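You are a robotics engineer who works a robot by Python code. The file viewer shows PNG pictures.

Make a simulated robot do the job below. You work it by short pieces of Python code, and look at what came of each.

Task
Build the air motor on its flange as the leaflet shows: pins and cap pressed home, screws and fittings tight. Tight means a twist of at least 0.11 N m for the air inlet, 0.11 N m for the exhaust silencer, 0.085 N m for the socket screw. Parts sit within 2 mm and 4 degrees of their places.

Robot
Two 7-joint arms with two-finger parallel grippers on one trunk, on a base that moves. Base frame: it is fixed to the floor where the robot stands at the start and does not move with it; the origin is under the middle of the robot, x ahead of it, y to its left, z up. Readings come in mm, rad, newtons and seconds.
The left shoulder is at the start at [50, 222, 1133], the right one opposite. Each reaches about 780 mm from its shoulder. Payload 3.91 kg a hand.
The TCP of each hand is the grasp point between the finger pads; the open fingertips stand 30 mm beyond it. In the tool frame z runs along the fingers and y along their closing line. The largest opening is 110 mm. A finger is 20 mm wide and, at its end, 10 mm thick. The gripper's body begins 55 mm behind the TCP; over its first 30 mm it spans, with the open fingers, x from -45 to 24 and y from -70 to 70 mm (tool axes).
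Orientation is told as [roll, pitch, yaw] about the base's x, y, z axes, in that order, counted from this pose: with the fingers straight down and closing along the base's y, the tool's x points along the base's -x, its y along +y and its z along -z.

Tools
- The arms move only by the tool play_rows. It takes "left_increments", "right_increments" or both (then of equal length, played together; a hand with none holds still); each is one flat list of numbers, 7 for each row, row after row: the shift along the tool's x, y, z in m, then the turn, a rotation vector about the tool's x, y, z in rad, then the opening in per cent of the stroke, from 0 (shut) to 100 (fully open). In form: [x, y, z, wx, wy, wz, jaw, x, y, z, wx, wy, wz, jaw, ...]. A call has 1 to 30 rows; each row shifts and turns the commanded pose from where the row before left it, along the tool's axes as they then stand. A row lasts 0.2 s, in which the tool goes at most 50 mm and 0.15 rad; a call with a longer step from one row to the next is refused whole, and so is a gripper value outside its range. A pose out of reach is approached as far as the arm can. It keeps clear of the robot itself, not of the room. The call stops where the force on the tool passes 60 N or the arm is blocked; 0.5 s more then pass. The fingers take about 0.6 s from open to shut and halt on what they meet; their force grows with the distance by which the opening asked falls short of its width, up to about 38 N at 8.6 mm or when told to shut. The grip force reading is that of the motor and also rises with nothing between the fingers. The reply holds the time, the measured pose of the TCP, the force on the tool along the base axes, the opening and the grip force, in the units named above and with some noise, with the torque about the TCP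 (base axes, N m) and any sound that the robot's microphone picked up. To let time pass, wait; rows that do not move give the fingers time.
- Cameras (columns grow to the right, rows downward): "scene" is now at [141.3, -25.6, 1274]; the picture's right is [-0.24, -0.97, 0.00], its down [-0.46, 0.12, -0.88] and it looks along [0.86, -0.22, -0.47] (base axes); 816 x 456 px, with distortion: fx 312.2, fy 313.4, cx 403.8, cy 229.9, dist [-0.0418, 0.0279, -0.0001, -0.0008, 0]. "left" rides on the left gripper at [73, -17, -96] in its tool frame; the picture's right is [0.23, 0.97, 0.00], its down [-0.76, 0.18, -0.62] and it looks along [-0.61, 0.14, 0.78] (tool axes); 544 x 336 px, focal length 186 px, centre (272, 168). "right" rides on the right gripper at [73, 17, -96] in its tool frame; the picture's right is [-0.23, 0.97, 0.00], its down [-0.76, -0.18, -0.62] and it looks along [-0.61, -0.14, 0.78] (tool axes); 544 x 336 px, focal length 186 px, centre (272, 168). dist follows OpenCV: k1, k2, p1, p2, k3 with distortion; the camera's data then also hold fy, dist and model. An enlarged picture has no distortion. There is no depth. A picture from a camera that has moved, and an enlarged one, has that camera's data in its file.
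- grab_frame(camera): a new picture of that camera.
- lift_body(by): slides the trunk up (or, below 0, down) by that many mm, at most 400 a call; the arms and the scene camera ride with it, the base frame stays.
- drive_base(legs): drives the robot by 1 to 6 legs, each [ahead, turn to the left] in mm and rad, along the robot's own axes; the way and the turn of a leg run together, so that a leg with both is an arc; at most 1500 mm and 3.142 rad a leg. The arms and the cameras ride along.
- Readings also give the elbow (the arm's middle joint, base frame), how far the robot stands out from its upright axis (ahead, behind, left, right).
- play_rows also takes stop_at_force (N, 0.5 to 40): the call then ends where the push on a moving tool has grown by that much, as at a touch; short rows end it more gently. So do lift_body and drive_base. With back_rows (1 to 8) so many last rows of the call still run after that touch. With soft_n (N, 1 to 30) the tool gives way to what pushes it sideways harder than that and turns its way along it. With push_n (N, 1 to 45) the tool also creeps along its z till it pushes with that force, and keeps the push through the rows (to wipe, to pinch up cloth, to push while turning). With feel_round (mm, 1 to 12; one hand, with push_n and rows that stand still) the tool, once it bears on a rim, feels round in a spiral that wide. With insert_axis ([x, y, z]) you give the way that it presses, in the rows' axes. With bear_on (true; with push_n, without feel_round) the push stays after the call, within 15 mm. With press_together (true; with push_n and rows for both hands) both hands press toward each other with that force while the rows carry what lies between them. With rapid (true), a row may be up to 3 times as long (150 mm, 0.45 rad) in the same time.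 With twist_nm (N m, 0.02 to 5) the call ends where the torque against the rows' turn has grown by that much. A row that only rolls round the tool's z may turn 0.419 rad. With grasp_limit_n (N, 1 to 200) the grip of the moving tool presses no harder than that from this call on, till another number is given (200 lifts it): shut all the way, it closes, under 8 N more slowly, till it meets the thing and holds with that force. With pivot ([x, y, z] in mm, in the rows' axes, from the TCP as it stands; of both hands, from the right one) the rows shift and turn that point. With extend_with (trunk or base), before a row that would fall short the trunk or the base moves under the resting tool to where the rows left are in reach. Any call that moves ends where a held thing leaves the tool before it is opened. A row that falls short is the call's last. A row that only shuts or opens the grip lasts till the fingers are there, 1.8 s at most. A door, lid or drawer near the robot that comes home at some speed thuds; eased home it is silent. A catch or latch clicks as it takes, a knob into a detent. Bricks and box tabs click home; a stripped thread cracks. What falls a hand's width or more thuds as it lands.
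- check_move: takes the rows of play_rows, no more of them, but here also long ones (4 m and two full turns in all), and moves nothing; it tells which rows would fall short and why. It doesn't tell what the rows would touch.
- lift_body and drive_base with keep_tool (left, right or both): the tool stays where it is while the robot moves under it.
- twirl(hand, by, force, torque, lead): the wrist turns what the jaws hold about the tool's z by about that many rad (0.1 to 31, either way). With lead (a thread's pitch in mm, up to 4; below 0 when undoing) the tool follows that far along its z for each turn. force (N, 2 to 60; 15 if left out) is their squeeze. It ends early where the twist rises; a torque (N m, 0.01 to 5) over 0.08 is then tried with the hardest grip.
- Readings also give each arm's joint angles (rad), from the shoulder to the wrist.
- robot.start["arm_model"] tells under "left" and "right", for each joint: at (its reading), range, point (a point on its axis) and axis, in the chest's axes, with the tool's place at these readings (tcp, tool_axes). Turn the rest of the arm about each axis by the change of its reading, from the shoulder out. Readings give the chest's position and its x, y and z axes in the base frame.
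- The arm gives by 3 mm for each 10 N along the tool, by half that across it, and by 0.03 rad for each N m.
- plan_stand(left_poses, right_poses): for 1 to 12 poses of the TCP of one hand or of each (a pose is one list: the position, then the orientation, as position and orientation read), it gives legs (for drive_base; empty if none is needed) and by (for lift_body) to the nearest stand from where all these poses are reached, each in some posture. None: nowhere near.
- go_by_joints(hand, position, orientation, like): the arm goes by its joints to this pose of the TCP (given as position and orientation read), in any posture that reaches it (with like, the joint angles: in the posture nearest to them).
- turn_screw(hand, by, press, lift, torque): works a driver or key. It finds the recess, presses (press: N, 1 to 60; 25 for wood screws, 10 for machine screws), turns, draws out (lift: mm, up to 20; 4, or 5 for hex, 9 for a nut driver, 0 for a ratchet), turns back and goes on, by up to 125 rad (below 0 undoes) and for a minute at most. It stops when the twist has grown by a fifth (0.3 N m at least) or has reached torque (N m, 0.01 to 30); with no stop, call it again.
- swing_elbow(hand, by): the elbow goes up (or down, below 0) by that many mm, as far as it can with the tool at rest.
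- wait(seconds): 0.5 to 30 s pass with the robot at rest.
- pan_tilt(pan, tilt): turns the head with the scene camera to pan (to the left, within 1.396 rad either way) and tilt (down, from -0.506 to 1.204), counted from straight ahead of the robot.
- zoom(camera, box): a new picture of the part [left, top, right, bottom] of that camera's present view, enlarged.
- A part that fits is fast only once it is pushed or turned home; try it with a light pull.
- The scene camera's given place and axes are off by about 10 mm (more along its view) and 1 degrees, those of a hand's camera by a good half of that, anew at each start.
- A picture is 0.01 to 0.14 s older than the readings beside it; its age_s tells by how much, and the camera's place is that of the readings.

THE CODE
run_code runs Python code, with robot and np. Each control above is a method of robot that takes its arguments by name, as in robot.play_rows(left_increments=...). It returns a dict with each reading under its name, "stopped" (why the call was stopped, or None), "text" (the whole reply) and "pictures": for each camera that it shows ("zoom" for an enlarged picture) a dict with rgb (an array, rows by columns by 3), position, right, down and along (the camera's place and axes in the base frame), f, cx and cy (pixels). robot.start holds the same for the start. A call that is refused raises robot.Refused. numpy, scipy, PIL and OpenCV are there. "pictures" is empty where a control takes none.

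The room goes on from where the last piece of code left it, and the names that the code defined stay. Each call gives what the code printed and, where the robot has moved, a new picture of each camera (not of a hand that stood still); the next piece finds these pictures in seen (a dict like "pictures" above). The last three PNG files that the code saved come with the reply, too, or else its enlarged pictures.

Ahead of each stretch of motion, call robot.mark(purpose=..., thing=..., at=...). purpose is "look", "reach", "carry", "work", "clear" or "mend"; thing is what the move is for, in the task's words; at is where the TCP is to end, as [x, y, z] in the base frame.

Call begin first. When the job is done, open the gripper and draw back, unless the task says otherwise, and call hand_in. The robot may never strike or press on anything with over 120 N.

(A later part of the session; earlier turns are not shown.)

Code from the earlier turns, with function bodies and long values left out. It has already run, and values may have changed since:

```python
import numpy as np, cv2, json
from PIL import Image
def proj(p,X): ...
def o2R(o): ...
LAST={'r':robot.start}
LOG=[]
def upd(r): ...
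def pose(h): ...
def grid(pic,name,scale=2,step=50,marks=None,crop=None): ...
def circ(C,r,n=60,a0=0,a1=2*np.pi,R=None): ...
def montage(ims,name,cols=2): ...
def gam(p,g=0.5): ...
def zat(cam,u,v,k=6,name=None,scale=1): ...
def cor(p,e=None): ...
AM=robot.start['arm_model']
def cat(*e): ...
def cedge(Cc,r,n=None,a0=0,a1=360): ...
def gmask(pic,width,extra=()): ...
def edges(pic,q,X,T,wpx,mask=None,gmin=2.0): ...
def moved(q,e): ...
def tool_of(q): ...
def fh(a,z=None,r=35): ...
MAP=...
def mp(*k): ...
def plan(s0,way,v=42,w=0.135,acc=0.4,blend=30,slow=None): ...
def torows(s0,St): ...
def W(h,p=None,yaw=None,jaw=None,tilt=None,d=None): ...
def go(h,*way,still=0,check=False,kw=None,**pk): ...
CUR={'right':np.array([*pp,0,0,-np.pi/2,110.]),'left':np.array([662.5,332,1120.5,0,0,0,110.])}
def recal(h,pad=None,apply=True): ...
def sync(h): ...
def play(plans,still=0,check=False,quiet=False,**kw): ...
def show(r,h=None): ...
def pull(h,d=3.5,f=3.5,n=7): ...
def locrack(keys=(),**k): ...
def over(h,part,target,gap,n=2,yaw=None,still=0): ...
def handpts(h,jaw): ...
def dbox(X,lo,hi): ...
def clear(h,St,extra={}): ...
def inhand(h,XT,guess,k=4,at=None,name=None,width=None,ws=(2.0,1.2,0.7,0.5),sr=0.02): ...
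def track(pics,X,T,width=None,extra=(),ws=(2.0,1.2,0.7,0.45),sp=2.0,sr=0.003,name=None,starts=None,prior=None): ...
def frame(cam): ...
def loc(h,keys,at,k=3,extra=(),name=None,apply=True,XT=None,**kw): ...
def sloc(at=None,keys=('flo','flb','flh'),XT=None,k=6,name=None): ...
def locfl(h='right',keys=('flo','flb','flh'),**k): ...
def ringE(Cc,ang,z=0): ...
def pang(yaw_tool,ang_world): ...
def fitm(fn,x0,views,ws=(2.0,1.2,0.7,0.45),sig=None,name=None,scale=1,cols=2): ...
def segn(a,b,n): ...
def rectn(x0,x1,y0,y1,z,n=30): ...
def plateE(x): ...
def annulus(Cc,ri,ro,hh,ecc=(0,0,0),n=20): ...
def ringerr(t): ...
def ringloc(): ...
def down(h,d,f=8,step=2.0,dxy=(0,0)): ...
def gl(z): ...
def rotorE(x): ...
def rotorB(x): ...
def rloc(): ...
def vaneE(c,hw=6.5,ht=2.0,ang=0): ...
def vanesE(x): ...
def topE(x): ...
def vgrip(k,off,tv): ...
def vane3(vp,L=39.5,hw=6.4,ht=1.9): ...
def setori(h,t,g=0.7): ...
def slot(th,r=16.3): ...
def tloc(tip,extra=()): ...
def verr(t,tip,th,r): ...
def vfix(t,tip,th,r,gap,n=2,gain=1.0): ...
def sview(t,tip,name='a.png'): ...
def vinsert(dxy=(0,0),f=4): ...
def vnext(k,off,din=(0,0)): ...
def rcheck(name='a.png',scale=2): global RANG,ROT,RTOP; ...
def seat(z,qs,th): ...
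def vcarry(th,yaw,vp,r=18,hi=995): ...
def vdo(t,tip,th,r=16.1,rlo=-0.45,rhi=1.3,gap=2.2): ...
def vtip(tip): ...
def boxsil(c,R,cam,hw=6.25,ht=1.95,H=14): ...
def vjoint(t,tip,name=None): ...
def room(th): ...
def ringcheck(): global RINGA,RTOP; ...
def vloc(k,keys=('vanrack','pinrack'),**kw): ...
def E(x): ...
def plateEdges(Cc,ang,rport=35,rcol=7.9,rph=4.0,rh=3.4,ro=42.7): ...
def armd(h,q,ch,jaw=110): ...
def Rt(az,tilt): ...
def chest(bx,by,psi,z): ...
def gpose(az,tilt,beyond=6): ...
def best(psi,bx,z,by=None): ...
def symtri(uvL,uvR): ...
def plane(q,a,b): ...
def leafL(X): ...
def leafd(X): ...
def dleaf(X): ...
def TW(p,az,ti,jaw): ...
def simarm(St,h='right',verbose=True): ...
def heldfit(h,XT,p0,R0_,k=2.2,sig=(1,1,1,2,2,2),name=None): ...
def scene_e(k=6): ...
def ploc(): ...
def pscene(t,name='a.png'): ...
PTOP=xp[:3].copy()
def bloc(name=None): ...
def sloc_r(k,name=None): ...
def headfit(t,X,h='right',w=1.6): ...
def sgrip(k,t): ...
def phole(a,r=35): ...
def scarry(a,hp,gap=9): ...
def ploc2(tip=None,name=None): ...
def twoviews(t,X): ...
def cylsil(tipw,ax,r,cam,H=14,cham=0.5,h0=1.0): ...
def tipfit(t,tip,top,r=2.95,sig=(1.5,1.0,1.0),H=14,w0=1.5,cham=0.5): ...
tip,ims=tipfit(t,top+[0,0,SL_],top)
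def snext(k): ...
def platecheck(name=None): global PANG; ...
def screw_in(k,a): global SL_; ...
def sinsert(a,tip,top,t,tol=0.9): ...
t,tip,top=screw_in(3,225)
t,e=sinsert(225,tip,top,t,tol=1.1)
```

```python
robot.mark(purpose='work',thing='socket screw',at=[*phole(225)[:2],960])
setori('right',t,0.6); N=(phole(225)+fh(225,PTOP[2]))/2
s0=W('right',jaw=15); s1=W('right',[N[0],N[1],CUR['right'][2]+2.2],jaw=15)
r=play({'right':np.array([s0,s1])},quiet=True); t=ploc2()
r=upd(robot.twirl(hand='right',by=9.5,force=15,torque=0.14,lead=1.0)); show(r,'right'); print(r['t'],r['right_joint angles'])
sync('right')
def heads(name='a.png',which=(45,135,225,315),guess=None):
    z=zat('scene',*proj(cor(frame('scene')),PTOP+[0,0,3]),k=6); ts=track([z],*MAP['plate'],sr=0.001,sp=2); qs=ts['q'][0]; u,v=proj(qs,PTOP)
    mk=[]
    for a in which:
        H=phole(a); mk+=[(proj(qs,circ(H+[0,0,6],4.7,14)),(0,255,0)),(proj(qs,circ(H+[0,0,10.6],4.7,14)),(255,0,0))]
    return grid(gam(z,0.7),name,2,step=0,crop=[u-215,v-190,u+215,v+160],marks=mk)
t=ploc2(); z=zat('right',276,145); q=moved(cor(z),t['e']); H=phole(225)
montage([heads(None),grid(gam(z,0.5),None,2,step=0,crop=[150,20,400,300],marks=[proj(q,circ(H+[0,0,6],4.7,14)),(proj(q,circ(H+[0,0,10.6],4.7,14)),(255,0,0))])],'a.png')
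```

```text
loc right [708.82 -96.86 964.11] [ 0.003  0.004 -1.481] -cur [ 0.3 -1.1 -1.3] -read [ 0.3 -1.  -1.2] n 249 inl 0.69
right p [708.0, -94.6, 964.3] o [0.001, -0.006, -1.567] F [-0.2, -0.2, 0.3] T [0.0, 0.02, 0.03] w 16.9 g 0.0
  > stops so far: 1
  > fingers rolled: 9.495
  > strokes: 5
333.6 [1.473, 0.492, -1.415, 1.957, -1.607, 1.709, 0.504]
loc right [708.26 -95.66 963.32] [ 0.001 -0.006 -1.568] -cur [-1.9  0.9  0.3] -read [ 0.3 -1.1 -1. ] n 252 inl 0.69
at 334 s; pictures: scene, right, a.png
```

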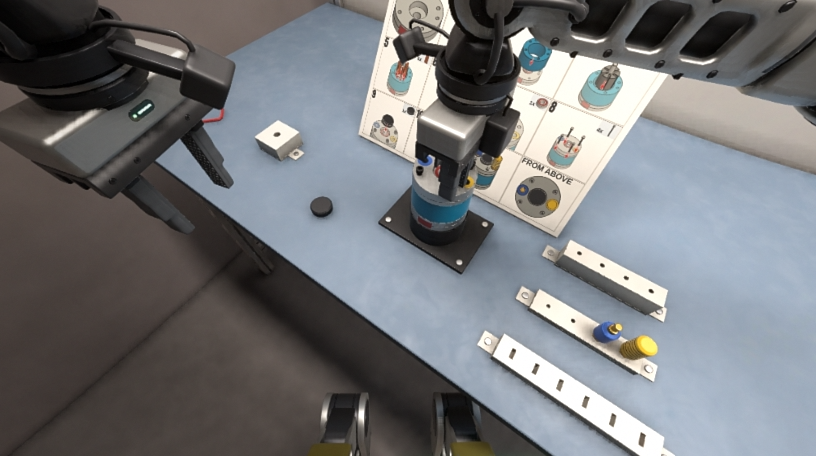

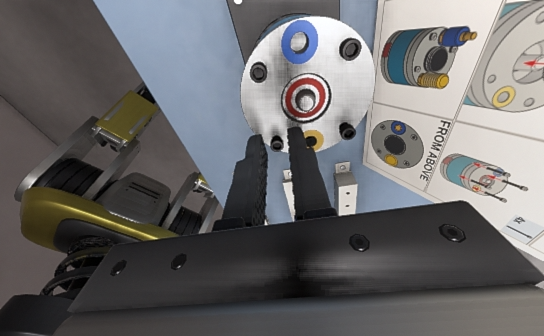

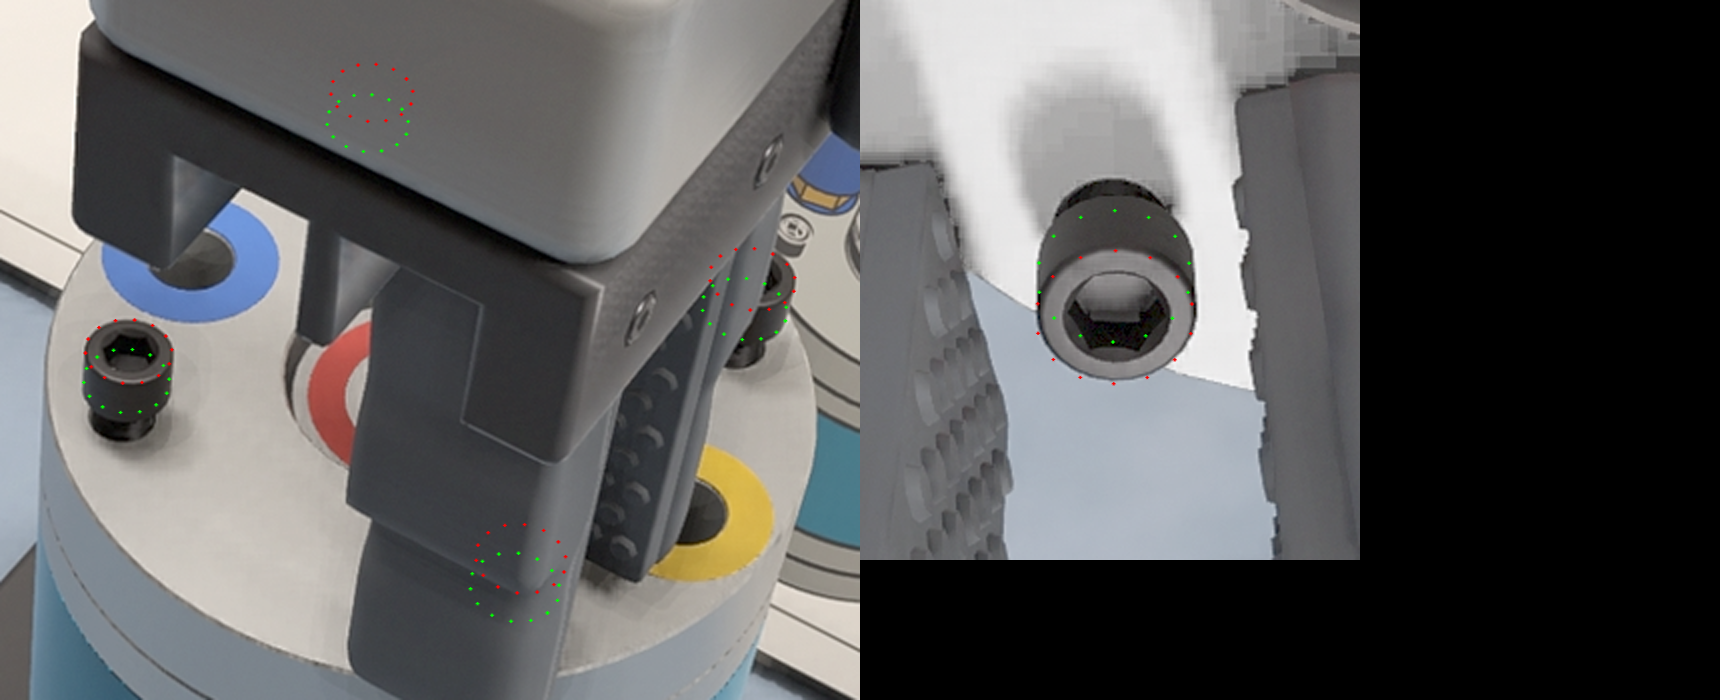

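```python
def headz(pic,q,H,w,z0=10):
    d=q['position']-H; a=np.degrees(np.arctan2(d[1],d[0]))
    def E(x): 
        Cc=np.array([x[0],x[1],H[2]+x[2]])
        return cat(cedge(Cc-[0,0,0.5],5.0,30,a+85,a+275),cedge(Cc-[0,0,5.8],5.0,8,a+50,a+90),cedge(Cc-[0,0,5.8],5.0,8,a-90,a-50))
    x=fitm(E,[H[0],H[1],z0],[(pic,q,gmask(pic,w))],ws=(1.2,0.8,0.5),sig=[.3,.02,3]); return x[2]
for tt in LOG[-2:]:
    print(headz(tt['pics'][1],tt['q'][1],phole(225),16))
ims=[]
for tt in LOG[-2:]:
    p,q=tt['pics'][0],tt['q'][0]; u,v=proj(q,phole(225)+[0,0,6]); ims.append(grid(gam(p,0.45),None,7,step=0,crop=[u-30,v-35,u+30,v+35]))
montage(ims,'a.png')
```

```text
Traceback (most recent call last):
  File "code117", line 9, in <module>
    print(headz(tt['pics'][1],tt['q'][1],phole(225),16))
          ~~~~~^^^^^^^^^^^^^^^^^^^^^^^^^^^^^^^^^^^^^^^^
  File "code117", line 7, in headz
    x=fitm(E,[H[0],H[1],z0],[(pic,q,gmask(pic,w))],ws=(1.2,0.8,0.5),sig=[.3,.02,3]); return x[2]
ValueError: need at least one array to concatenate
at 334 s; pictures: none, as the robot has not moved
```

```python
for tt in LOG[-2:]:
    print(headz(tt['pics'][0],tt['q'][0],phole(225),16))
ims=[]
for tt in LOG[-2:]:
    p,q=tt['pics'][0],tt['q'][0]; u,v=proj(q,phole(225)+[0,0,6]); ims.append(grid(gam(p,0.45),None,7,step=0,crop=[u-30,v-35,u+30,v+35]))
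montage(ims,'a.png')
```

```text
fit [708.33 -95.68   9.59] n 40 inl 0.38
9.59108049456192
fit [708.3  -95.69  10.35] n 46 inl 0.63
10.349655748536422
at 334 s; pictures: a.png
```

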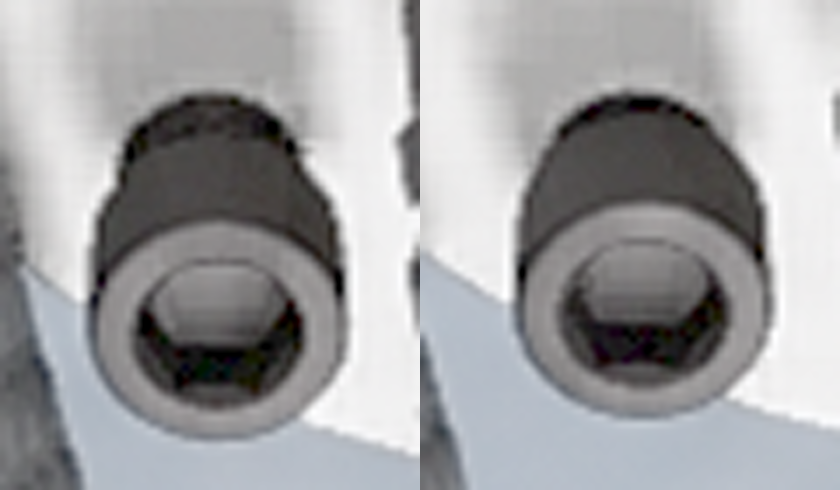

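```python
import time
setori('right',t,0.5); H=phole(225)
r=play({'right':np.array([W('right',[H[0],H[1],964.5])])},quiet=True)
t0=time.time(); r=upd(robot.twirl(hand='right',by=31,force=15,torque=0.14,lead=1.0)); show(r,'right'); print(r['t'],time.time()-t0)
sync('right'); t=ploc2(); z=zat('right',276,145); q=moved(cor(z),t['e'])
print(headz(z,q,H,17,6.5))
grid(gam(z,0.5),'a.png',2,step=0,crop=[150,20,400,260],marks=[proj(q,circ(H+[0,0,6],4.7,14))]);
```

```text
right p [708.0, -93.6, 961.1] o [0.001, 0.004, 2.607] F [-1.0, 0.4, -0.1] T [0.0, 0.02, -0.02] w 16.6 g 0.1
  > stops so far: 1
  > fingers rolled: 20.944
  > strokes: 8
397.4 70.43008399009705
loc right [708.92 -96.47 959.78] [0.    0.003 2.609] -cur [-1.3 -0.9 -0. ] -read [ 0.9 -2.9 -1.3] n 297 inl 0.73
fit [708.04 -95.69   4.77] n 46 inl 0.91
4.7665181065587685
at 397 s; pictures: scene, right, a.png
```

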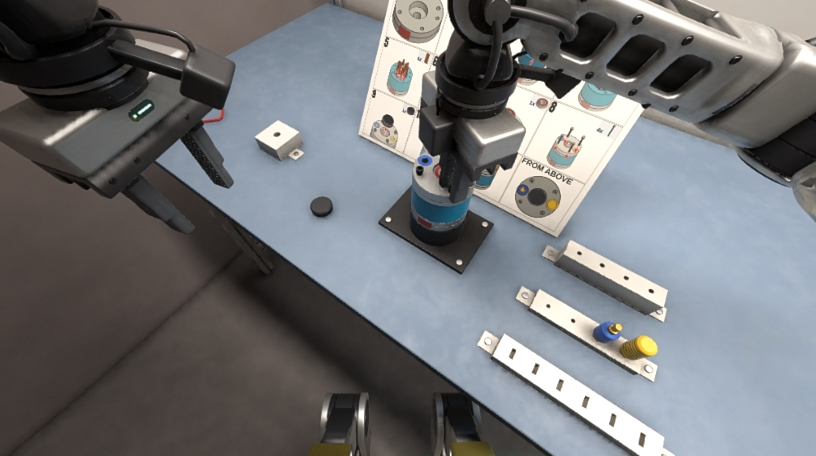

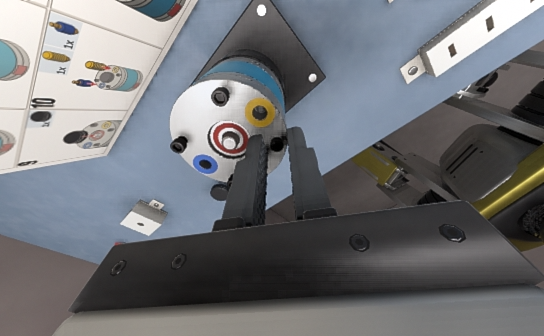

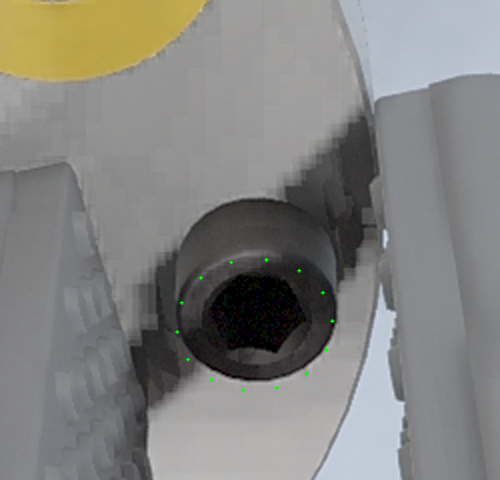

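```python
r=upd(robot.twirl(hand='right',by=8,force=15,torque=0.14,lead=1.0)); print(r['text']); print({k:v for k,v in r.items() if k not in LAST['r'] or k in('stopped',)})
sync('right'); t=ploc2(); z=zat('right',276,145); q=moved(cor(z),t['e'])
print(headz(z,q,H,17,6.0))
grid(gam(z,0.5),'a.png',2,step=0,crop=[150,20,400,260],marks=[proj(q,circ(H+[0,0,6],4.7,14))]);
```

```text
t: 438.5
left_position: [505.5, 85.2, 1013.2]
left_orientation: [0.002, 0.001, 1.822]
left_contact_force: [-0.6, -0.2, 0.1]
left_mean force: [-0.08, -0.2, -0.01]
left_ft_torque: [-0.02, -0.03, -0.02]
left_width: 50.0
left_finger_force: 0.1
left_joint angles: [1.845, 1.04, -1.618, 2.316, -1.339, 1.616, -0.663]
left_elbow: [267.2, 246.5, 1186.4]
right_position: [708.0, -93.7, 961.2]
right_orientation: [-0.002, 0.0, 2.605]
right_contact_force: [0.2, 0.0, 0.7]
right_mean force: [0.07, 0.23, -0.06]
right_ft_torque: [0.02, 0.0, -0.01]
right_width: 16.5
right_finger_force: 0.0
right_joint angles: [1.299, 0.463, -1.234, 1.967, -1.724, 1.854, 2.601]
right_elbow: [822.2, -349.1, 1075.5]
trunk travel left (down, up): [-383.0, 100.0]
robot x, y, heading: [367.0, -260.0, 0.627]
stands out: [433.0, 293.0, 528.0, 402.0]
chest position: [366.5, -257.6, 1141.6]
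chest axes: [[0.8124, 0.583, 0.0], [-0.583, 0.8124, 0.0], [0.0, 0.0, 1.0]]
head pan, tilt: [0.0, 1.0]
stops so far: 1
fingers rolled: 5.585
strokes: 5
stopped: it turns too hard, or the strokes slip, at about 0.12 N m
{'stopped': 'it turns too hard, or the strokes slip, at about 0.12 N m'}
loc right [708.63 -96.39 959.64] [-0.004 -0.     2.604] -cur [-1.6 -0.7 -0.3] -read [ 0.6 -2.7 -1.6] n 333 inl 0.71
fit [708.   -95.69   4.86] n 45 inl 0.91
4.864362226442762
at 439 s; pictures: scene, a.png
```

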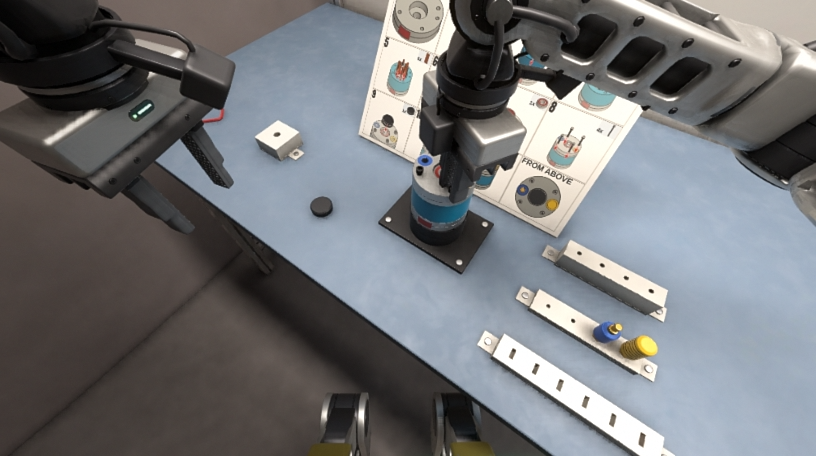

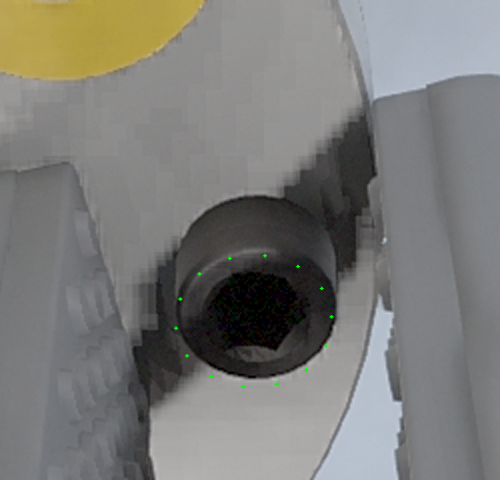

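```python
s=frame('scene'); q=cor(s); z=zat('scene',*proj(q,PTOP),k=4)
r_=frame('right'); l_=frame('left')
montage([s['rgb'],z['rgb'],r_['rgb'],l_['rgb']],'a.png')
print(LAST['r']['text'])
```

```text
t: 438.5
left_position: [505.5, 85.2, 1013.2]
left_orientation: [0.002, 0.001, 1.822]
left_contact_force: [-0.6, -0.2, 0.1]
left_mean force: [-0.08, -0.2, -0.01]
left_ft_torque: [-0.02, -0.03, -0.02]
left_width: 50.0
left_finger_force: 0.1
left_joint angles: [1.845, 1.04, -1.618, 2.316, -1.339, 1.616, -0.663]
left_elbow: [267.2, 246.5, 1186.4]
right_position: [708.0, -93.7, 961.2]
right_orientation: [-0.002, 0.0, 2.605]
right_contact_force: [0.2, 0.0, 0.7]
right_mean force: [0.07, 0.23, -0.06]
right_ft_torque: [0.02, 0.0, -0.01]
right_width: 16.5
right_finger_force: 0.0
right_joint angles: [1.299, 0.463, -1.234, 1.967, -1.724, 1.854, 2.601]
right_elbow: [822.2, -349.1, 1075.5]
trunk travel left (down, up): [-383.0, 100.0]
robot x, y, heading: [367.0, -260.0, 0.627]
stands out: [433.0, 293.0, 528.0, 402.0]
chest position: [366.5, -257.6, 1141.6]
chest axes: [[0.8124, 0.583, 0.0], [-0.583, 0.8124, 0.0], [0.0, 0.0, 1.0]]
head pan, tilt: [0.0, 1.0]
stops so far: 1
fingers rolled: 5.585
strokes: 5
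stopped: it turns too hard, or the strokes slip, at about 0.12 N m
at 439 s; pictures: a.png
```

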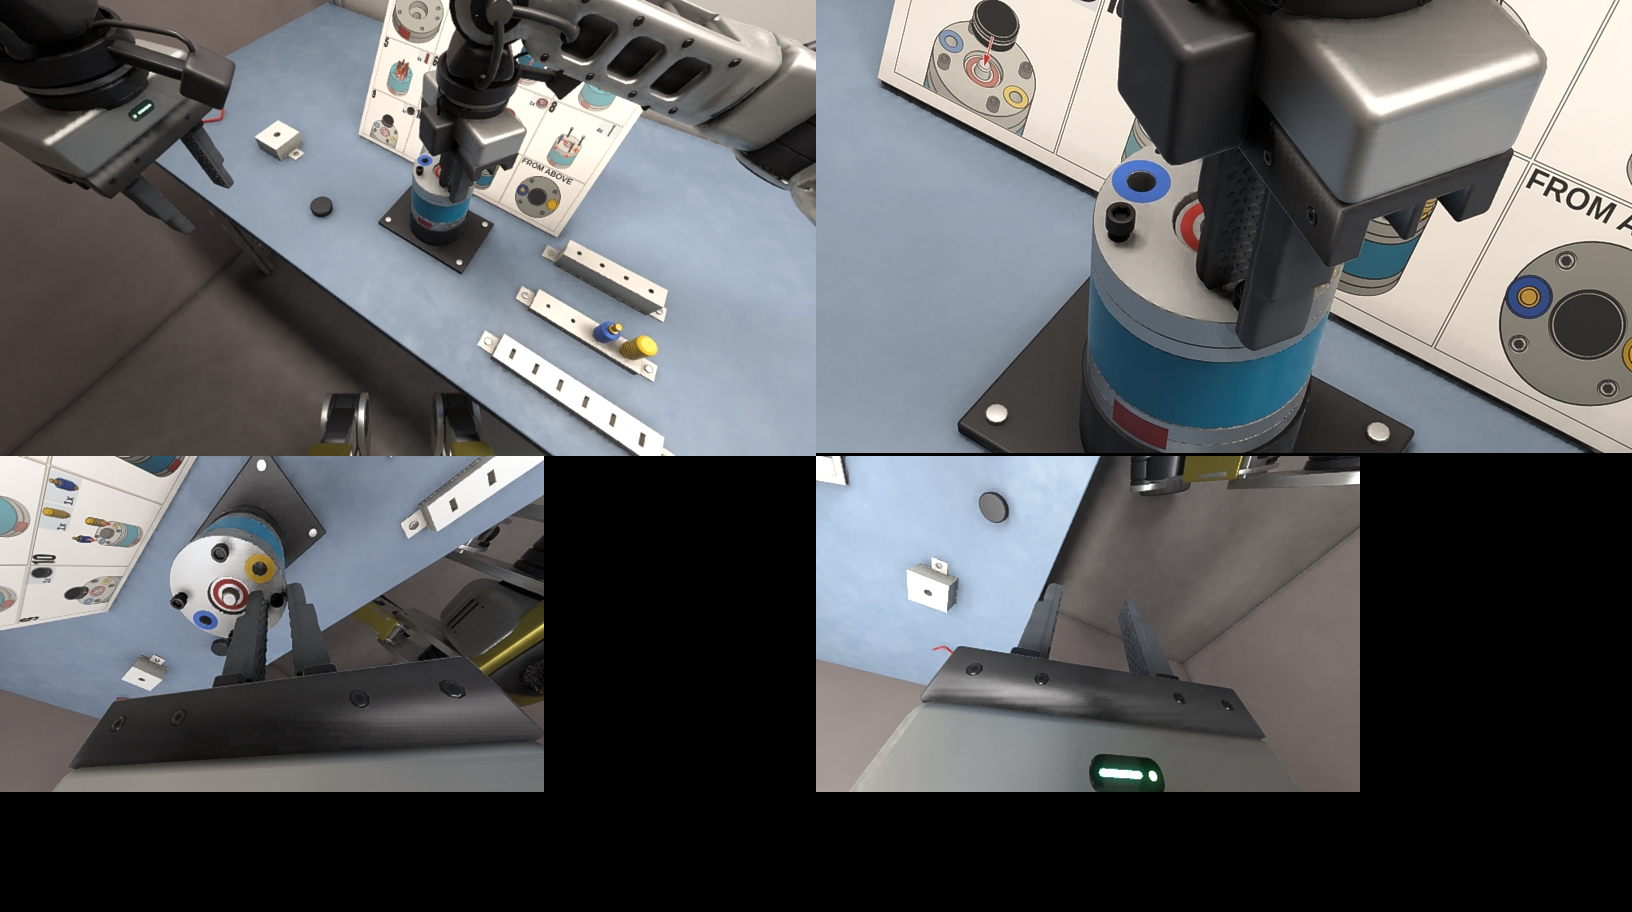

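```python
for t in LOG[-16:]:
    print(t['h'],t['p'].round(1),np.degrees(t['o']).round(1),'-read',(t['p']-np.array(t['read'][t['h']+'_position'])).round(1),t['n'],round(t['inl'],2),np.array(t['read'][t['h']+'_joint angles']))
for a in (45,135,225,315): print(a,phole(a))
print(AM['right']['range'])
```

```text
right [ 795.6 -350.6  898.7] [  0.1  -0.  -85.3] -read [ 2.  -1.2 -2. ] 339 0.79 [ 1.44   1.513 -1.63   2.332 -1.712  1.438 -0.201]
right [ 756.9  -97.5 1035.4] [  0.1   0.1 -85.4] -read [ 0.4 -2.2 -1.4] 417 0.76 [ 1.773  0.553 -1.513  1.81  -1.367  1.689  0.244]
right [ 760.1  -98.1 1027.4] [  0.1  -0.  -85.4] -read [ 1.6 -2.2 -1.1] 399 0.78 [ 1.759  0.56  -1.522  1.812 -1.382  1.679  0.237]
right [ 760.1  -99.5 1027.3] [  0.2   0.  -85.4] -read [ 1.1 -2.2 -0.9] 404 0.77 [ 1.758  0.564 -1.522  1.817 -1.384  1.677  0.237]
right [ 759.4  -98.1 1027. ] [  0.1  -0.  -85.4] -read [ 0.4 -2.1 -1.5] 399 0.78 [ 1.758  0.559 -1.522  1.813 -1.384  1.677  0.241]
right [758.1 -97.5 963.6] [  0.1  -0.2 -85.7] -read [ 1.5 -1.4 -1.7] 248 0.77 [ 1.646  0.565 -1.606  1.852 -1.511  1.562  0.257]
right [ 793.7 -384.2  913.4] [ -0.4  -0.1 -84.7] -read [ 0.7 -3.7 -0.8] 329 0.85 [ 1.477  1.655 -1.625  2.363 -1.669  1.463 -0.325]
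right [ 794.3 -383.5  897.5] [  0.1   0.2 -84.8] -read [ 2.3 -2.4 -1.3] 278 0.85 [ 1.44   1.649 -1.655  2.356 -1.719  1.407 -0.319]
right [ 707.9  -94.1 1033.8] [  0.2   0.2 -84.9] -read [ 0.4 -0.8 -0.6] 392 0.82 [ 1.772  0.492 -1.503  1.916 -1.353  1.66   0.401]
right [ 708.1  -95.4 1026.7] [  0.2   0.2 -84.9] -read [ 1.5 -2.3 -1.9] 386 0.81 [ 1.759  0.499 -1.511  1.929 -1.367  1.649  0.405]
right [ 709.1  -96.4 1026.6] [  0.1   0.2 -84.9] -read [-0.1 -1.8 -0.2] 387 0.81 [ 1.759  0.503 -1.511  1.93  -1.368  1.649  0.403]
right [708.2 -96.1 963.2] [  0.1   0.3 -84.9] -read [ 0.1 -2.  -1.9] 238 0.68 [ 1.648  0.51  -1.611  1.967 -1.513  1.539  0.415]
right [708.8 -96.9 964.1] [  0.1   0.3 -84.9] -read [ 0.3 -1.  -1.2] 249 0.69 [ 1.649  0.513 -1.609  1.969 -1.511  1.541  0.417]
right [708.3 -95.7 963.3] [  0.   -0.3 -89.8] -read [ 0.3 -1.1 -1. ] 252 0.69 [ 1.473  0.492 -1.415  1.957 -1.607  1.709  0.504]
right [708.9 -96.5 959.8] [  0.    0.2 149.5] -read [ 0.9 -2.9 -1.3] 297 0.73 [ 1.309  0.461 -1.246  1.963 -1.719  1.85   2.601]
right [708.6 -96.4 959.6] [ -0.2  -0.  149.2] -read [ 0.6 -2.7 -1.6] 333 0.71 [ 1.299  0.463 -1.234  1.967 -1.724  1.854  2.601]
45 [758.183 -46.662 928.514]
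135 [708.688 -46.189 928.514]
225 [708.216 -95.685 928.514]
315 [757.711 -96.157 928.514]
[[-1.15192, 2.96706], [-0.40143, 2.56563], [-2.56563, 2.56563], [0.03491, 2.51327], [-2.86234, 2.86234], [-2.00713, 2.00713], [-3.00197, 3.00197]]
at 439 s; pictures: none, as the robot has not moved
```

```python
H=phole(45); yaw=np.radians(-85)
s0=CUR['right']
way=[W('right',[s0[0],s0[1],980],jaw=17,yaw=s0[5]+0.05),W('right',[H[0]-3,H[1]-3,982],yaw=yaw-0.15,jaw=20),W('right',[H[0],H[1],975],yaw=yaw,jaw=20)]
St=plan(s0,way,blend=[6,5,0])
print(len(St)); print(St[:, [0,1,2,5,6]].round(2))
play({'right':St},check=True)
robot.mark(purpose='reach',thing='socket screw (back left)',at=[float(H[0]),float(H[1]),964.5])
r=play({'right':St},still=1)
t=ploc2(name='a.png')
```

```text
19
[[708.63 -96.39 967.9   -3.66  15.81]
 [709.76 -95.25 978.65  -3.58  16.94]
 [712.64 -92.36 980.17  -3.46  17.26]
 [715.76 -89.23 980.31  -3.32  17.46]
 [718.89 -86.09 980.44  -3.19  17.66]
 [722.01 -82.96 980.57  -3.05  17.86]
 [725.13 -79.82 980.71  -2.92  18.06]
 [728.26 -76.69 980.84  -2.79  18.26]
 [731.38 -73.55 980.98  -2.65  18.47]
 [734.51 -70.41 981.11  -2.52  18.67]
 [737.63 -67.28 981.25  -2.39  18.87]
 [740.75 -64.14 981.38  -2.25  19.07]
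 [743.88 -61.01 981.51  -2.12  19.27]
 [747.   -57.87 981.65  -1.98  19.47]
 [750.13 -54.74 981.78  -1.85  19.67]
 [753.24 -51.62 981.71  -1.72  19.87]
 [756.04 -48.8  979.69  -1.59  19.99]
 [757.65 -47.19 976.24  -1.51  20.  ]
 [758.18 -46.66 975.    -1.48  20.  ]]
19 rows: every row is in reach
right p [757.7, -43.8, 975.9] o [0.004, -0.005, -1.486] F [0.2, 0.4, -0.3] T [0.02, 0.0, 0.02] w 19.6 g 0.0
  > right joints allow a turn about the tool's z of: [2.793, -3.142]
  > stops so far: 1
loc right [758.61 -46.03 975.08] [ 0.005 -0.005 -1.486] -cur [0.4 0.6 0.1] -read [ 0.9 -2.2 -0.8] n 226 inl 0.7
at 443 s; pictures: scene, right, a.png
```

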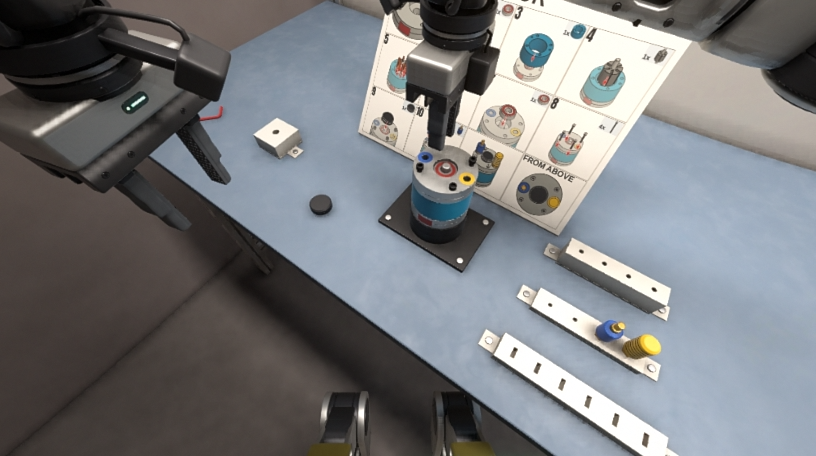

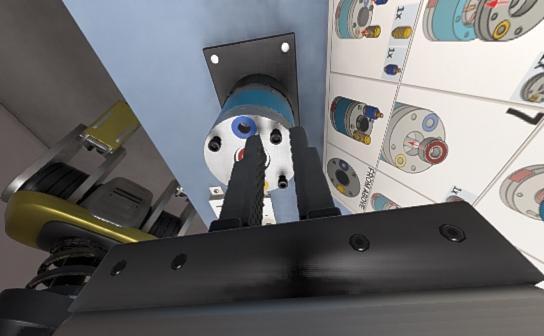

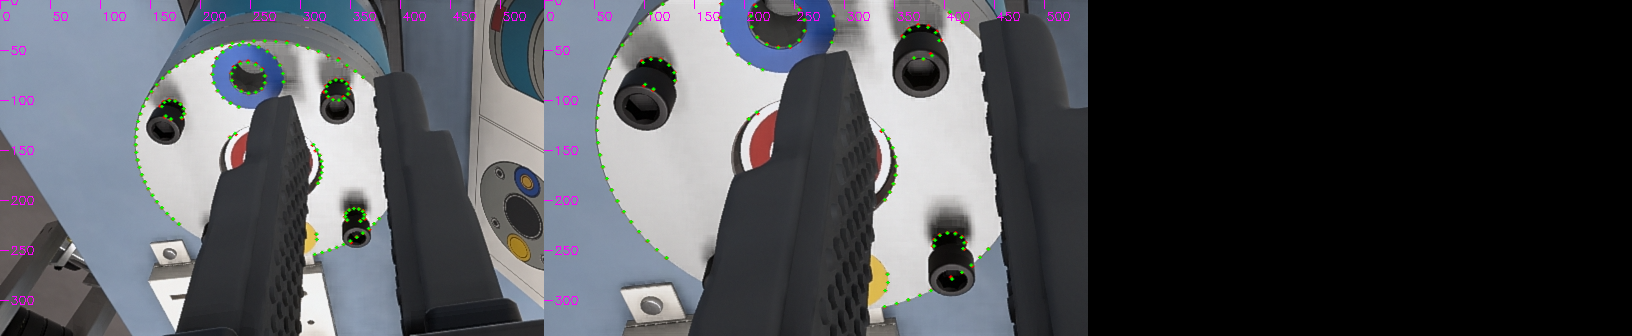

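```python
setori('right',t)
r=go('right',W('right',[H[0],H[1],964.5],jaw=19),still=1)
t=ploc2()
d=t['p'][:2]-H[:2]; print(d)
if np.linalg.norm(d)<1.3 and abs(t['p'][2]-964.5)<1.3 and not r.get('stopped'):
    robot.mark(purpose='work',thing='socket screw (back left)',at=[float(H[0]),float(H[1]),960.])
    r=upd(robot.twirl(hand='right',by=31,force=15,torque=0.14,lead=1.0)); show(r,'right'); sync('right')
    t=ploc2(name='a.png')
```

```text
right p [757.0, -44.3, 967.8] o [0.001, 0.005, -1.486] F [0.2, 0.1, 0.4] T [-0.01, -0.01, 0.0] w 19.6 g 0.0
  > right joints allow a turn about the tool's z of: [2.793, -3.142]
  > stops so far: 1
loc right [757.01 -45.54 965.35] [ 0.001  0.005 -1.488] -cur [-1.2  1.1  0.8] -read [ 0.  -1.2 -2.5] n 209 inl 0.71
[-1.169  1.117]
at 444 s; pictures: scene, right, 910_zoom.png, 911_zoom.png
```

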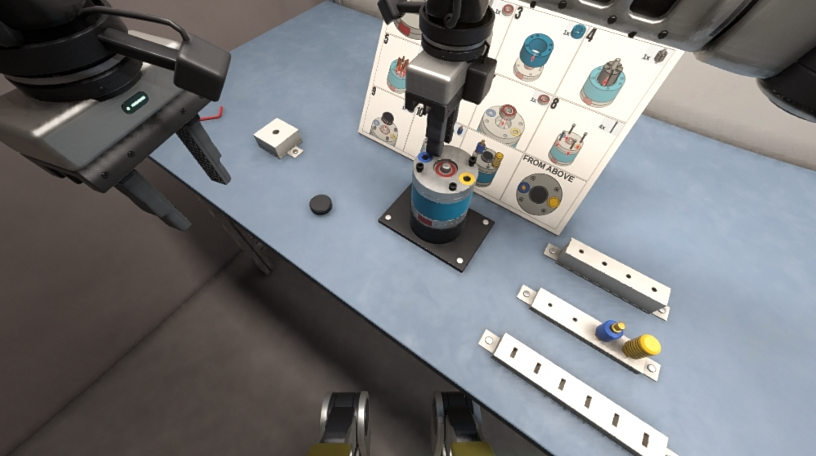

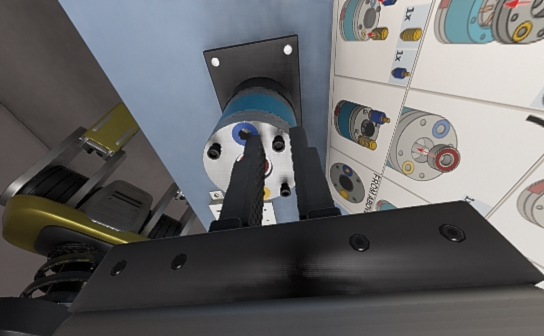

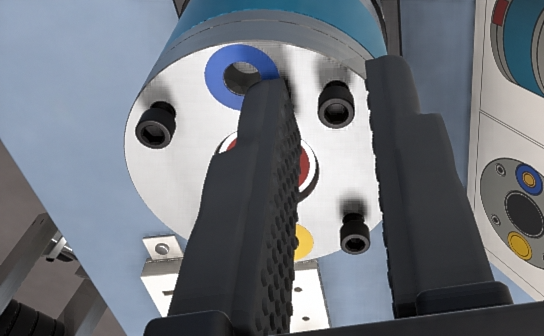

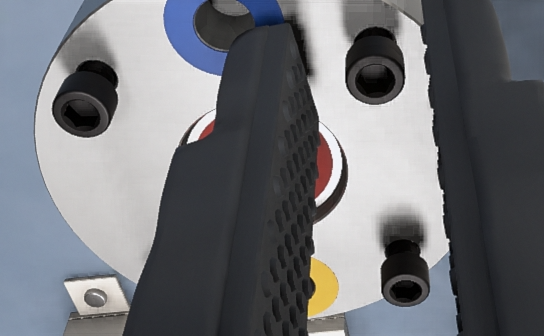

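```python
def nudge(h,p,still=1):
    s=CUR[h].copy(); s[:3]=p; return play({h:s[None]},still=still,quiet=True)
r=nudge('right',[H[0]-0.2,H[1]+0.2,964.6])
t=ploc2()
d=t['p'][:2]-H[:2]; print(d)
if np.linalg.norm(d)<1.3 and abs(t['p'][2]-964.5)<1.3 and not r.get('stopped'):
    robot.mark(purpose='work',thing='socket screw (back left)',at=[float(H[0]),float(H[1]),960.])
    r=upd(robot.twirl(hand='right',by=31,force=15,torque=0.14,lead=1.0)); show(r,'right'); sync('right')
    t=ploc2()
Image.fromarray(t['pics'][0]['rgb']).save('a.png')
```

```text
loc right [758.63 -46.05 963.59] [ 0.002  0.005 -1.487] -cur [ 0.6  0.4 -1. ] -read [ 1.2 -1.5 -0.9] n 201 inl 0.7
[0.445 0.61 ]
right p [757.3, -46.2, 962.2] o [-0.007, 0.004, 2.333] F [1.2, 0.1, 2.8] T [-0.03, 0.07, 0.03] w 16.6 g 0.1
  > stops so far: 1
  > fingers rolled: 21.293
  > strokes: 8
loc right [758.34 -47.3  960.19] [-0.009  0.004  2.335] -cur [-1.2  0.9 -0.7] -read [ 1.  -1.1 -2. ] n 256 inl 0.55
at 507 s; pictures: scene, right, a.png
```

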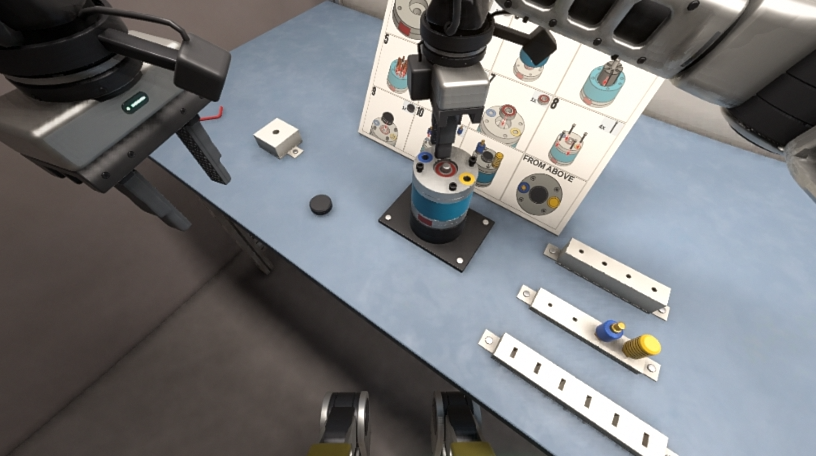

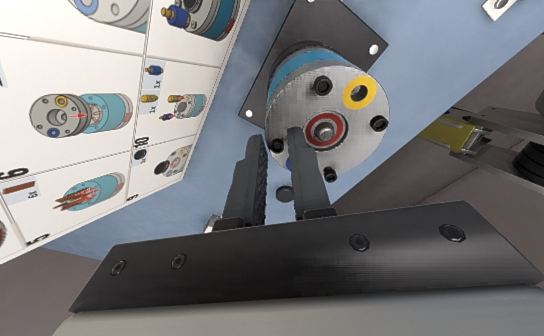

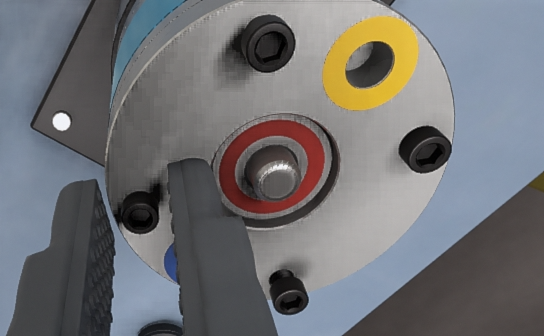

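```python
r=upd(robot.twirl(hand='right',by=20,force=15,torque=0.14,lead=0.4)); show(r,'right'); sync('right')
t=ploc2()
Image.fromarray(t['pics'][0]['rgb']).save('a.png')
```

```text
right p [756.8, -46.0, 962.6] o [0.01, -0.011, -1.551] F [0.3, -0.5, 0.1] T [0.04, 0.03, -0.01] w 16.9 g 0.1
  > stops so far: 1
  > fingers rolled: 13.073
  > strokes: 8
  > stopped: it turns too hard, or the strokes slip, at about 0.12 N m
loc right [757.93 -46.59 960.36] [ 0.01  -0.011 -1.553] -cur [-1.1  1.4 -0.9] -read [ 1.1 -0.6 -2.2] n 194 inl 0.69
at 572 s; pictures: scene, right, a.png
```

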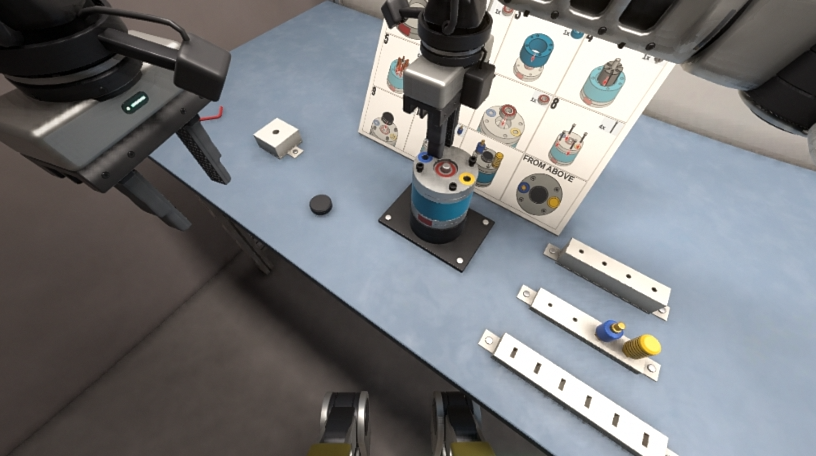

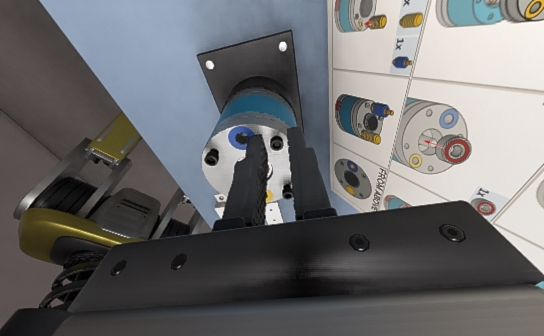

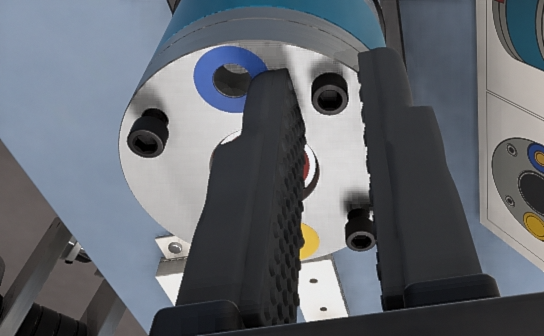

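```python
setori('right',t)
H=phole(315); yaw=np.radians(-80)
s0=CUR['right']
way=[W('right',[s0[0],s0[1],981],jaw=20),W('right',[H[0],H[1],981],yaw=yaw,jaw=20),W('right',[H[0],H[1],964.5],yaw=yaw,jaw=20)]
St=plan(s0,way,v=16,blend=[7,7,0],acc=0.5)
print(St[:, [0,1,2,5,6]].round(2))
robot.mark(purpose='reach',thing='socket screw (back right)',at=[float(H[0]),float(H[1]),964.5])
r=play({'right':St},still=1)
t=ploc2(name='a.png'); print(t['p']-[H[0],H[1],964.5])
```

```text
[[757.93 -46.59 964.46  -1.55  19.2 ]
 [757.93 -46.93 976.74  -1.55  19.79]
 [757.87 -61.2  981.    -1.51  20.  ]
 [757.79 -77.41 981.    -1.46  20.  ]
 [757.72 -93.44 980.    -1.4   20.  ]
 [757.71 -96.16 968.6   -1.4   20.  ]
 [757.71 -96.16 964.5   -1.4   20.  ]]
right p [756.4, -94.4, 965.9] o [-0.004, 0.001, -1.397] F [0.1, -0.1, -0.7] T [-0.05, 0.01, 0.01] w 19.3 g 0.1
  > right joints allow a turn about the tool's z of: [2.793, -3.142]
  > stops so far: 1
loc right [757.77 -96.78 964.21] [-0.005 -0.    -1.398] -cur [ 0.1 -0.6 -0.3] -read [ 1.4 -2.4 -1.7] n 256 inl 0.72
[ 0.059 -0.627 -0.288]
at 574 s; pictures: scene, right, a.png
```

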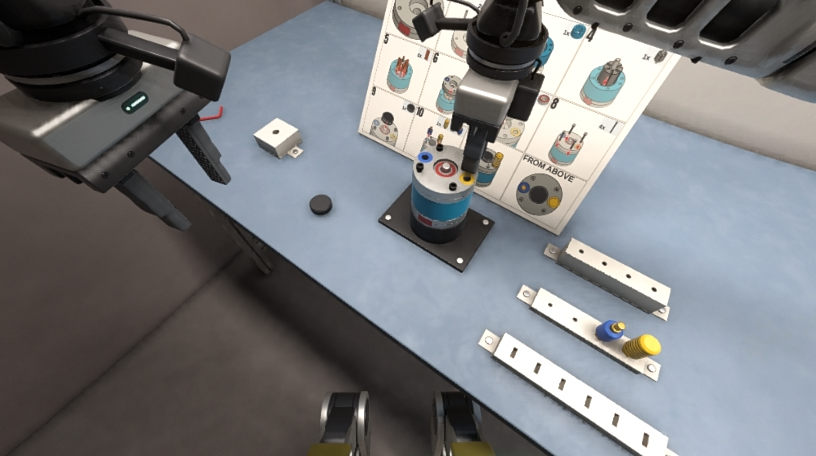

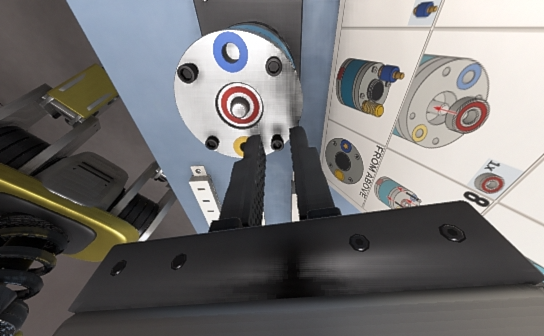

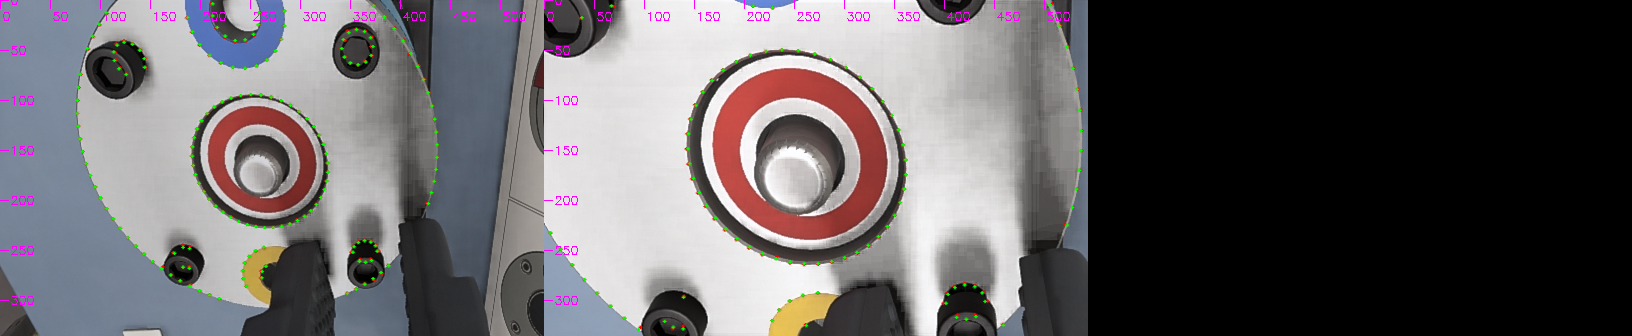

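```python
robot.mark(purpose='work',thing='socket screw (back right)',at=[float(H[0]),float(H[1]),960.])
r=upd(robot.twirl(hand='right',by=31,force=15,torque=0.14,lead=1.0)); show(r,'right'); sync('right')
t=ploc2()
Image.fromarray(t['pics'][0]['rgb']).save('a.png')
```

```text
right p [756.2, -93.9, 961.0] o [-0.001, -0.008, 2.437] F [-0.2, 0.0, 0.2] T [-0.04, 0.03, -0.03] w 15.5 g 0.1
  > stops so far: 1
  > fingers rolled: 21.293
  > strokes: 8
loc right [758.21 -96.7  961.38] [-0.001 -0.01   2.437] -cur [-0.2 -0.8  1.7] -read [ 2.  -2.8  0.4] n 108 inl 0.59
at 637 s; pictures: scene, right, a.png
```

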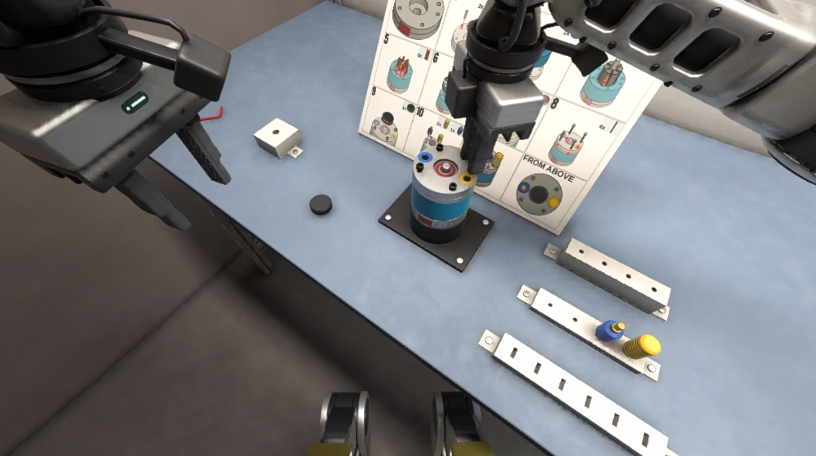

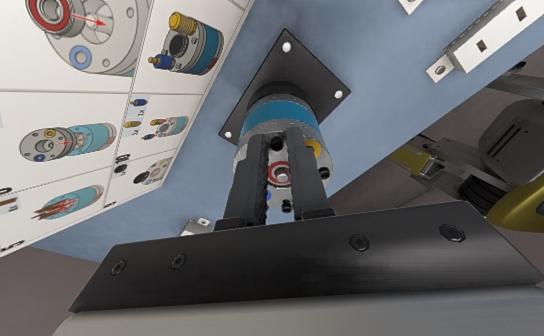

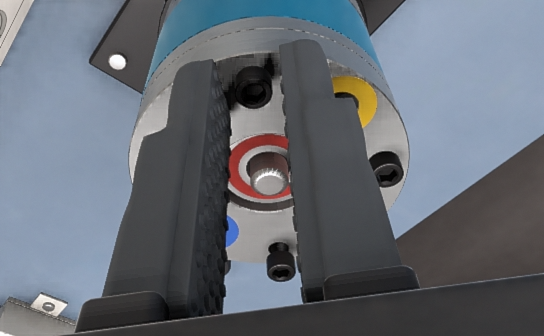

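```python
r=upd(robot.twirl(hand='right',by=20,force=15,torque=0.14,lead=0.3)); show(r,'right'); sync('right')
t=ploc2()
Image.fromarray(t['pics'][0]['rgb']).save('a.png')
```

```text
right p [756.7, -94.8, 962.0] o [-0.008, -0.008, 2.424] F [0.4, 0.2, 0.1] T [-0.02, -0.01, -0.04] w 16.2 g 0.1
  > stops so far: 1
  > fingers rolled: 18.85
  > strokes: 7
loc right [758.42 -97.28 960.68] [-0.007 -0.01   2.424] -cur [-0.5 -0.5 -0. ] -read [ 1.7 -2.5 -1.3] n 113 inl 0.6
at 698 s; pictures: scene, a.png
```

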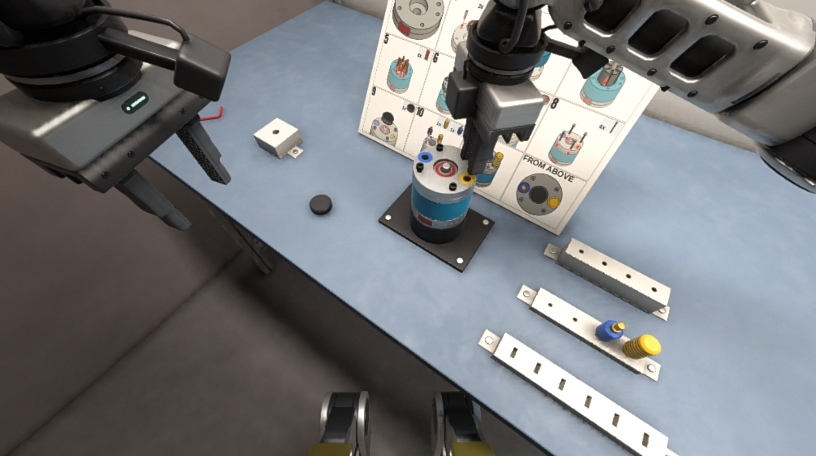

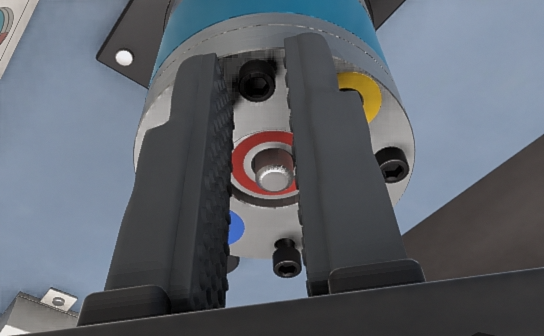

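```python
q=moved(cor(frame('right')),t['e']); z=zat('right',*proj(q,H+[0,0,5]),k=6); qz=moved(cor(z),t['e'])
print(headz(z,qz,H,LAST['r']['right_width'],z0=6.5))
im1=grid(gam(z,0.5),None,1.5,step=0,marks=[proj(qz,circ(H+[0,0,6],4.6,24))])
Image.fromarray(im1).save('a.png')
```

```text
fit [757.88 -96.16   5.46] n 46 inl 0.89
5.4619210598282795
at 698 s; pictures: a.png
```

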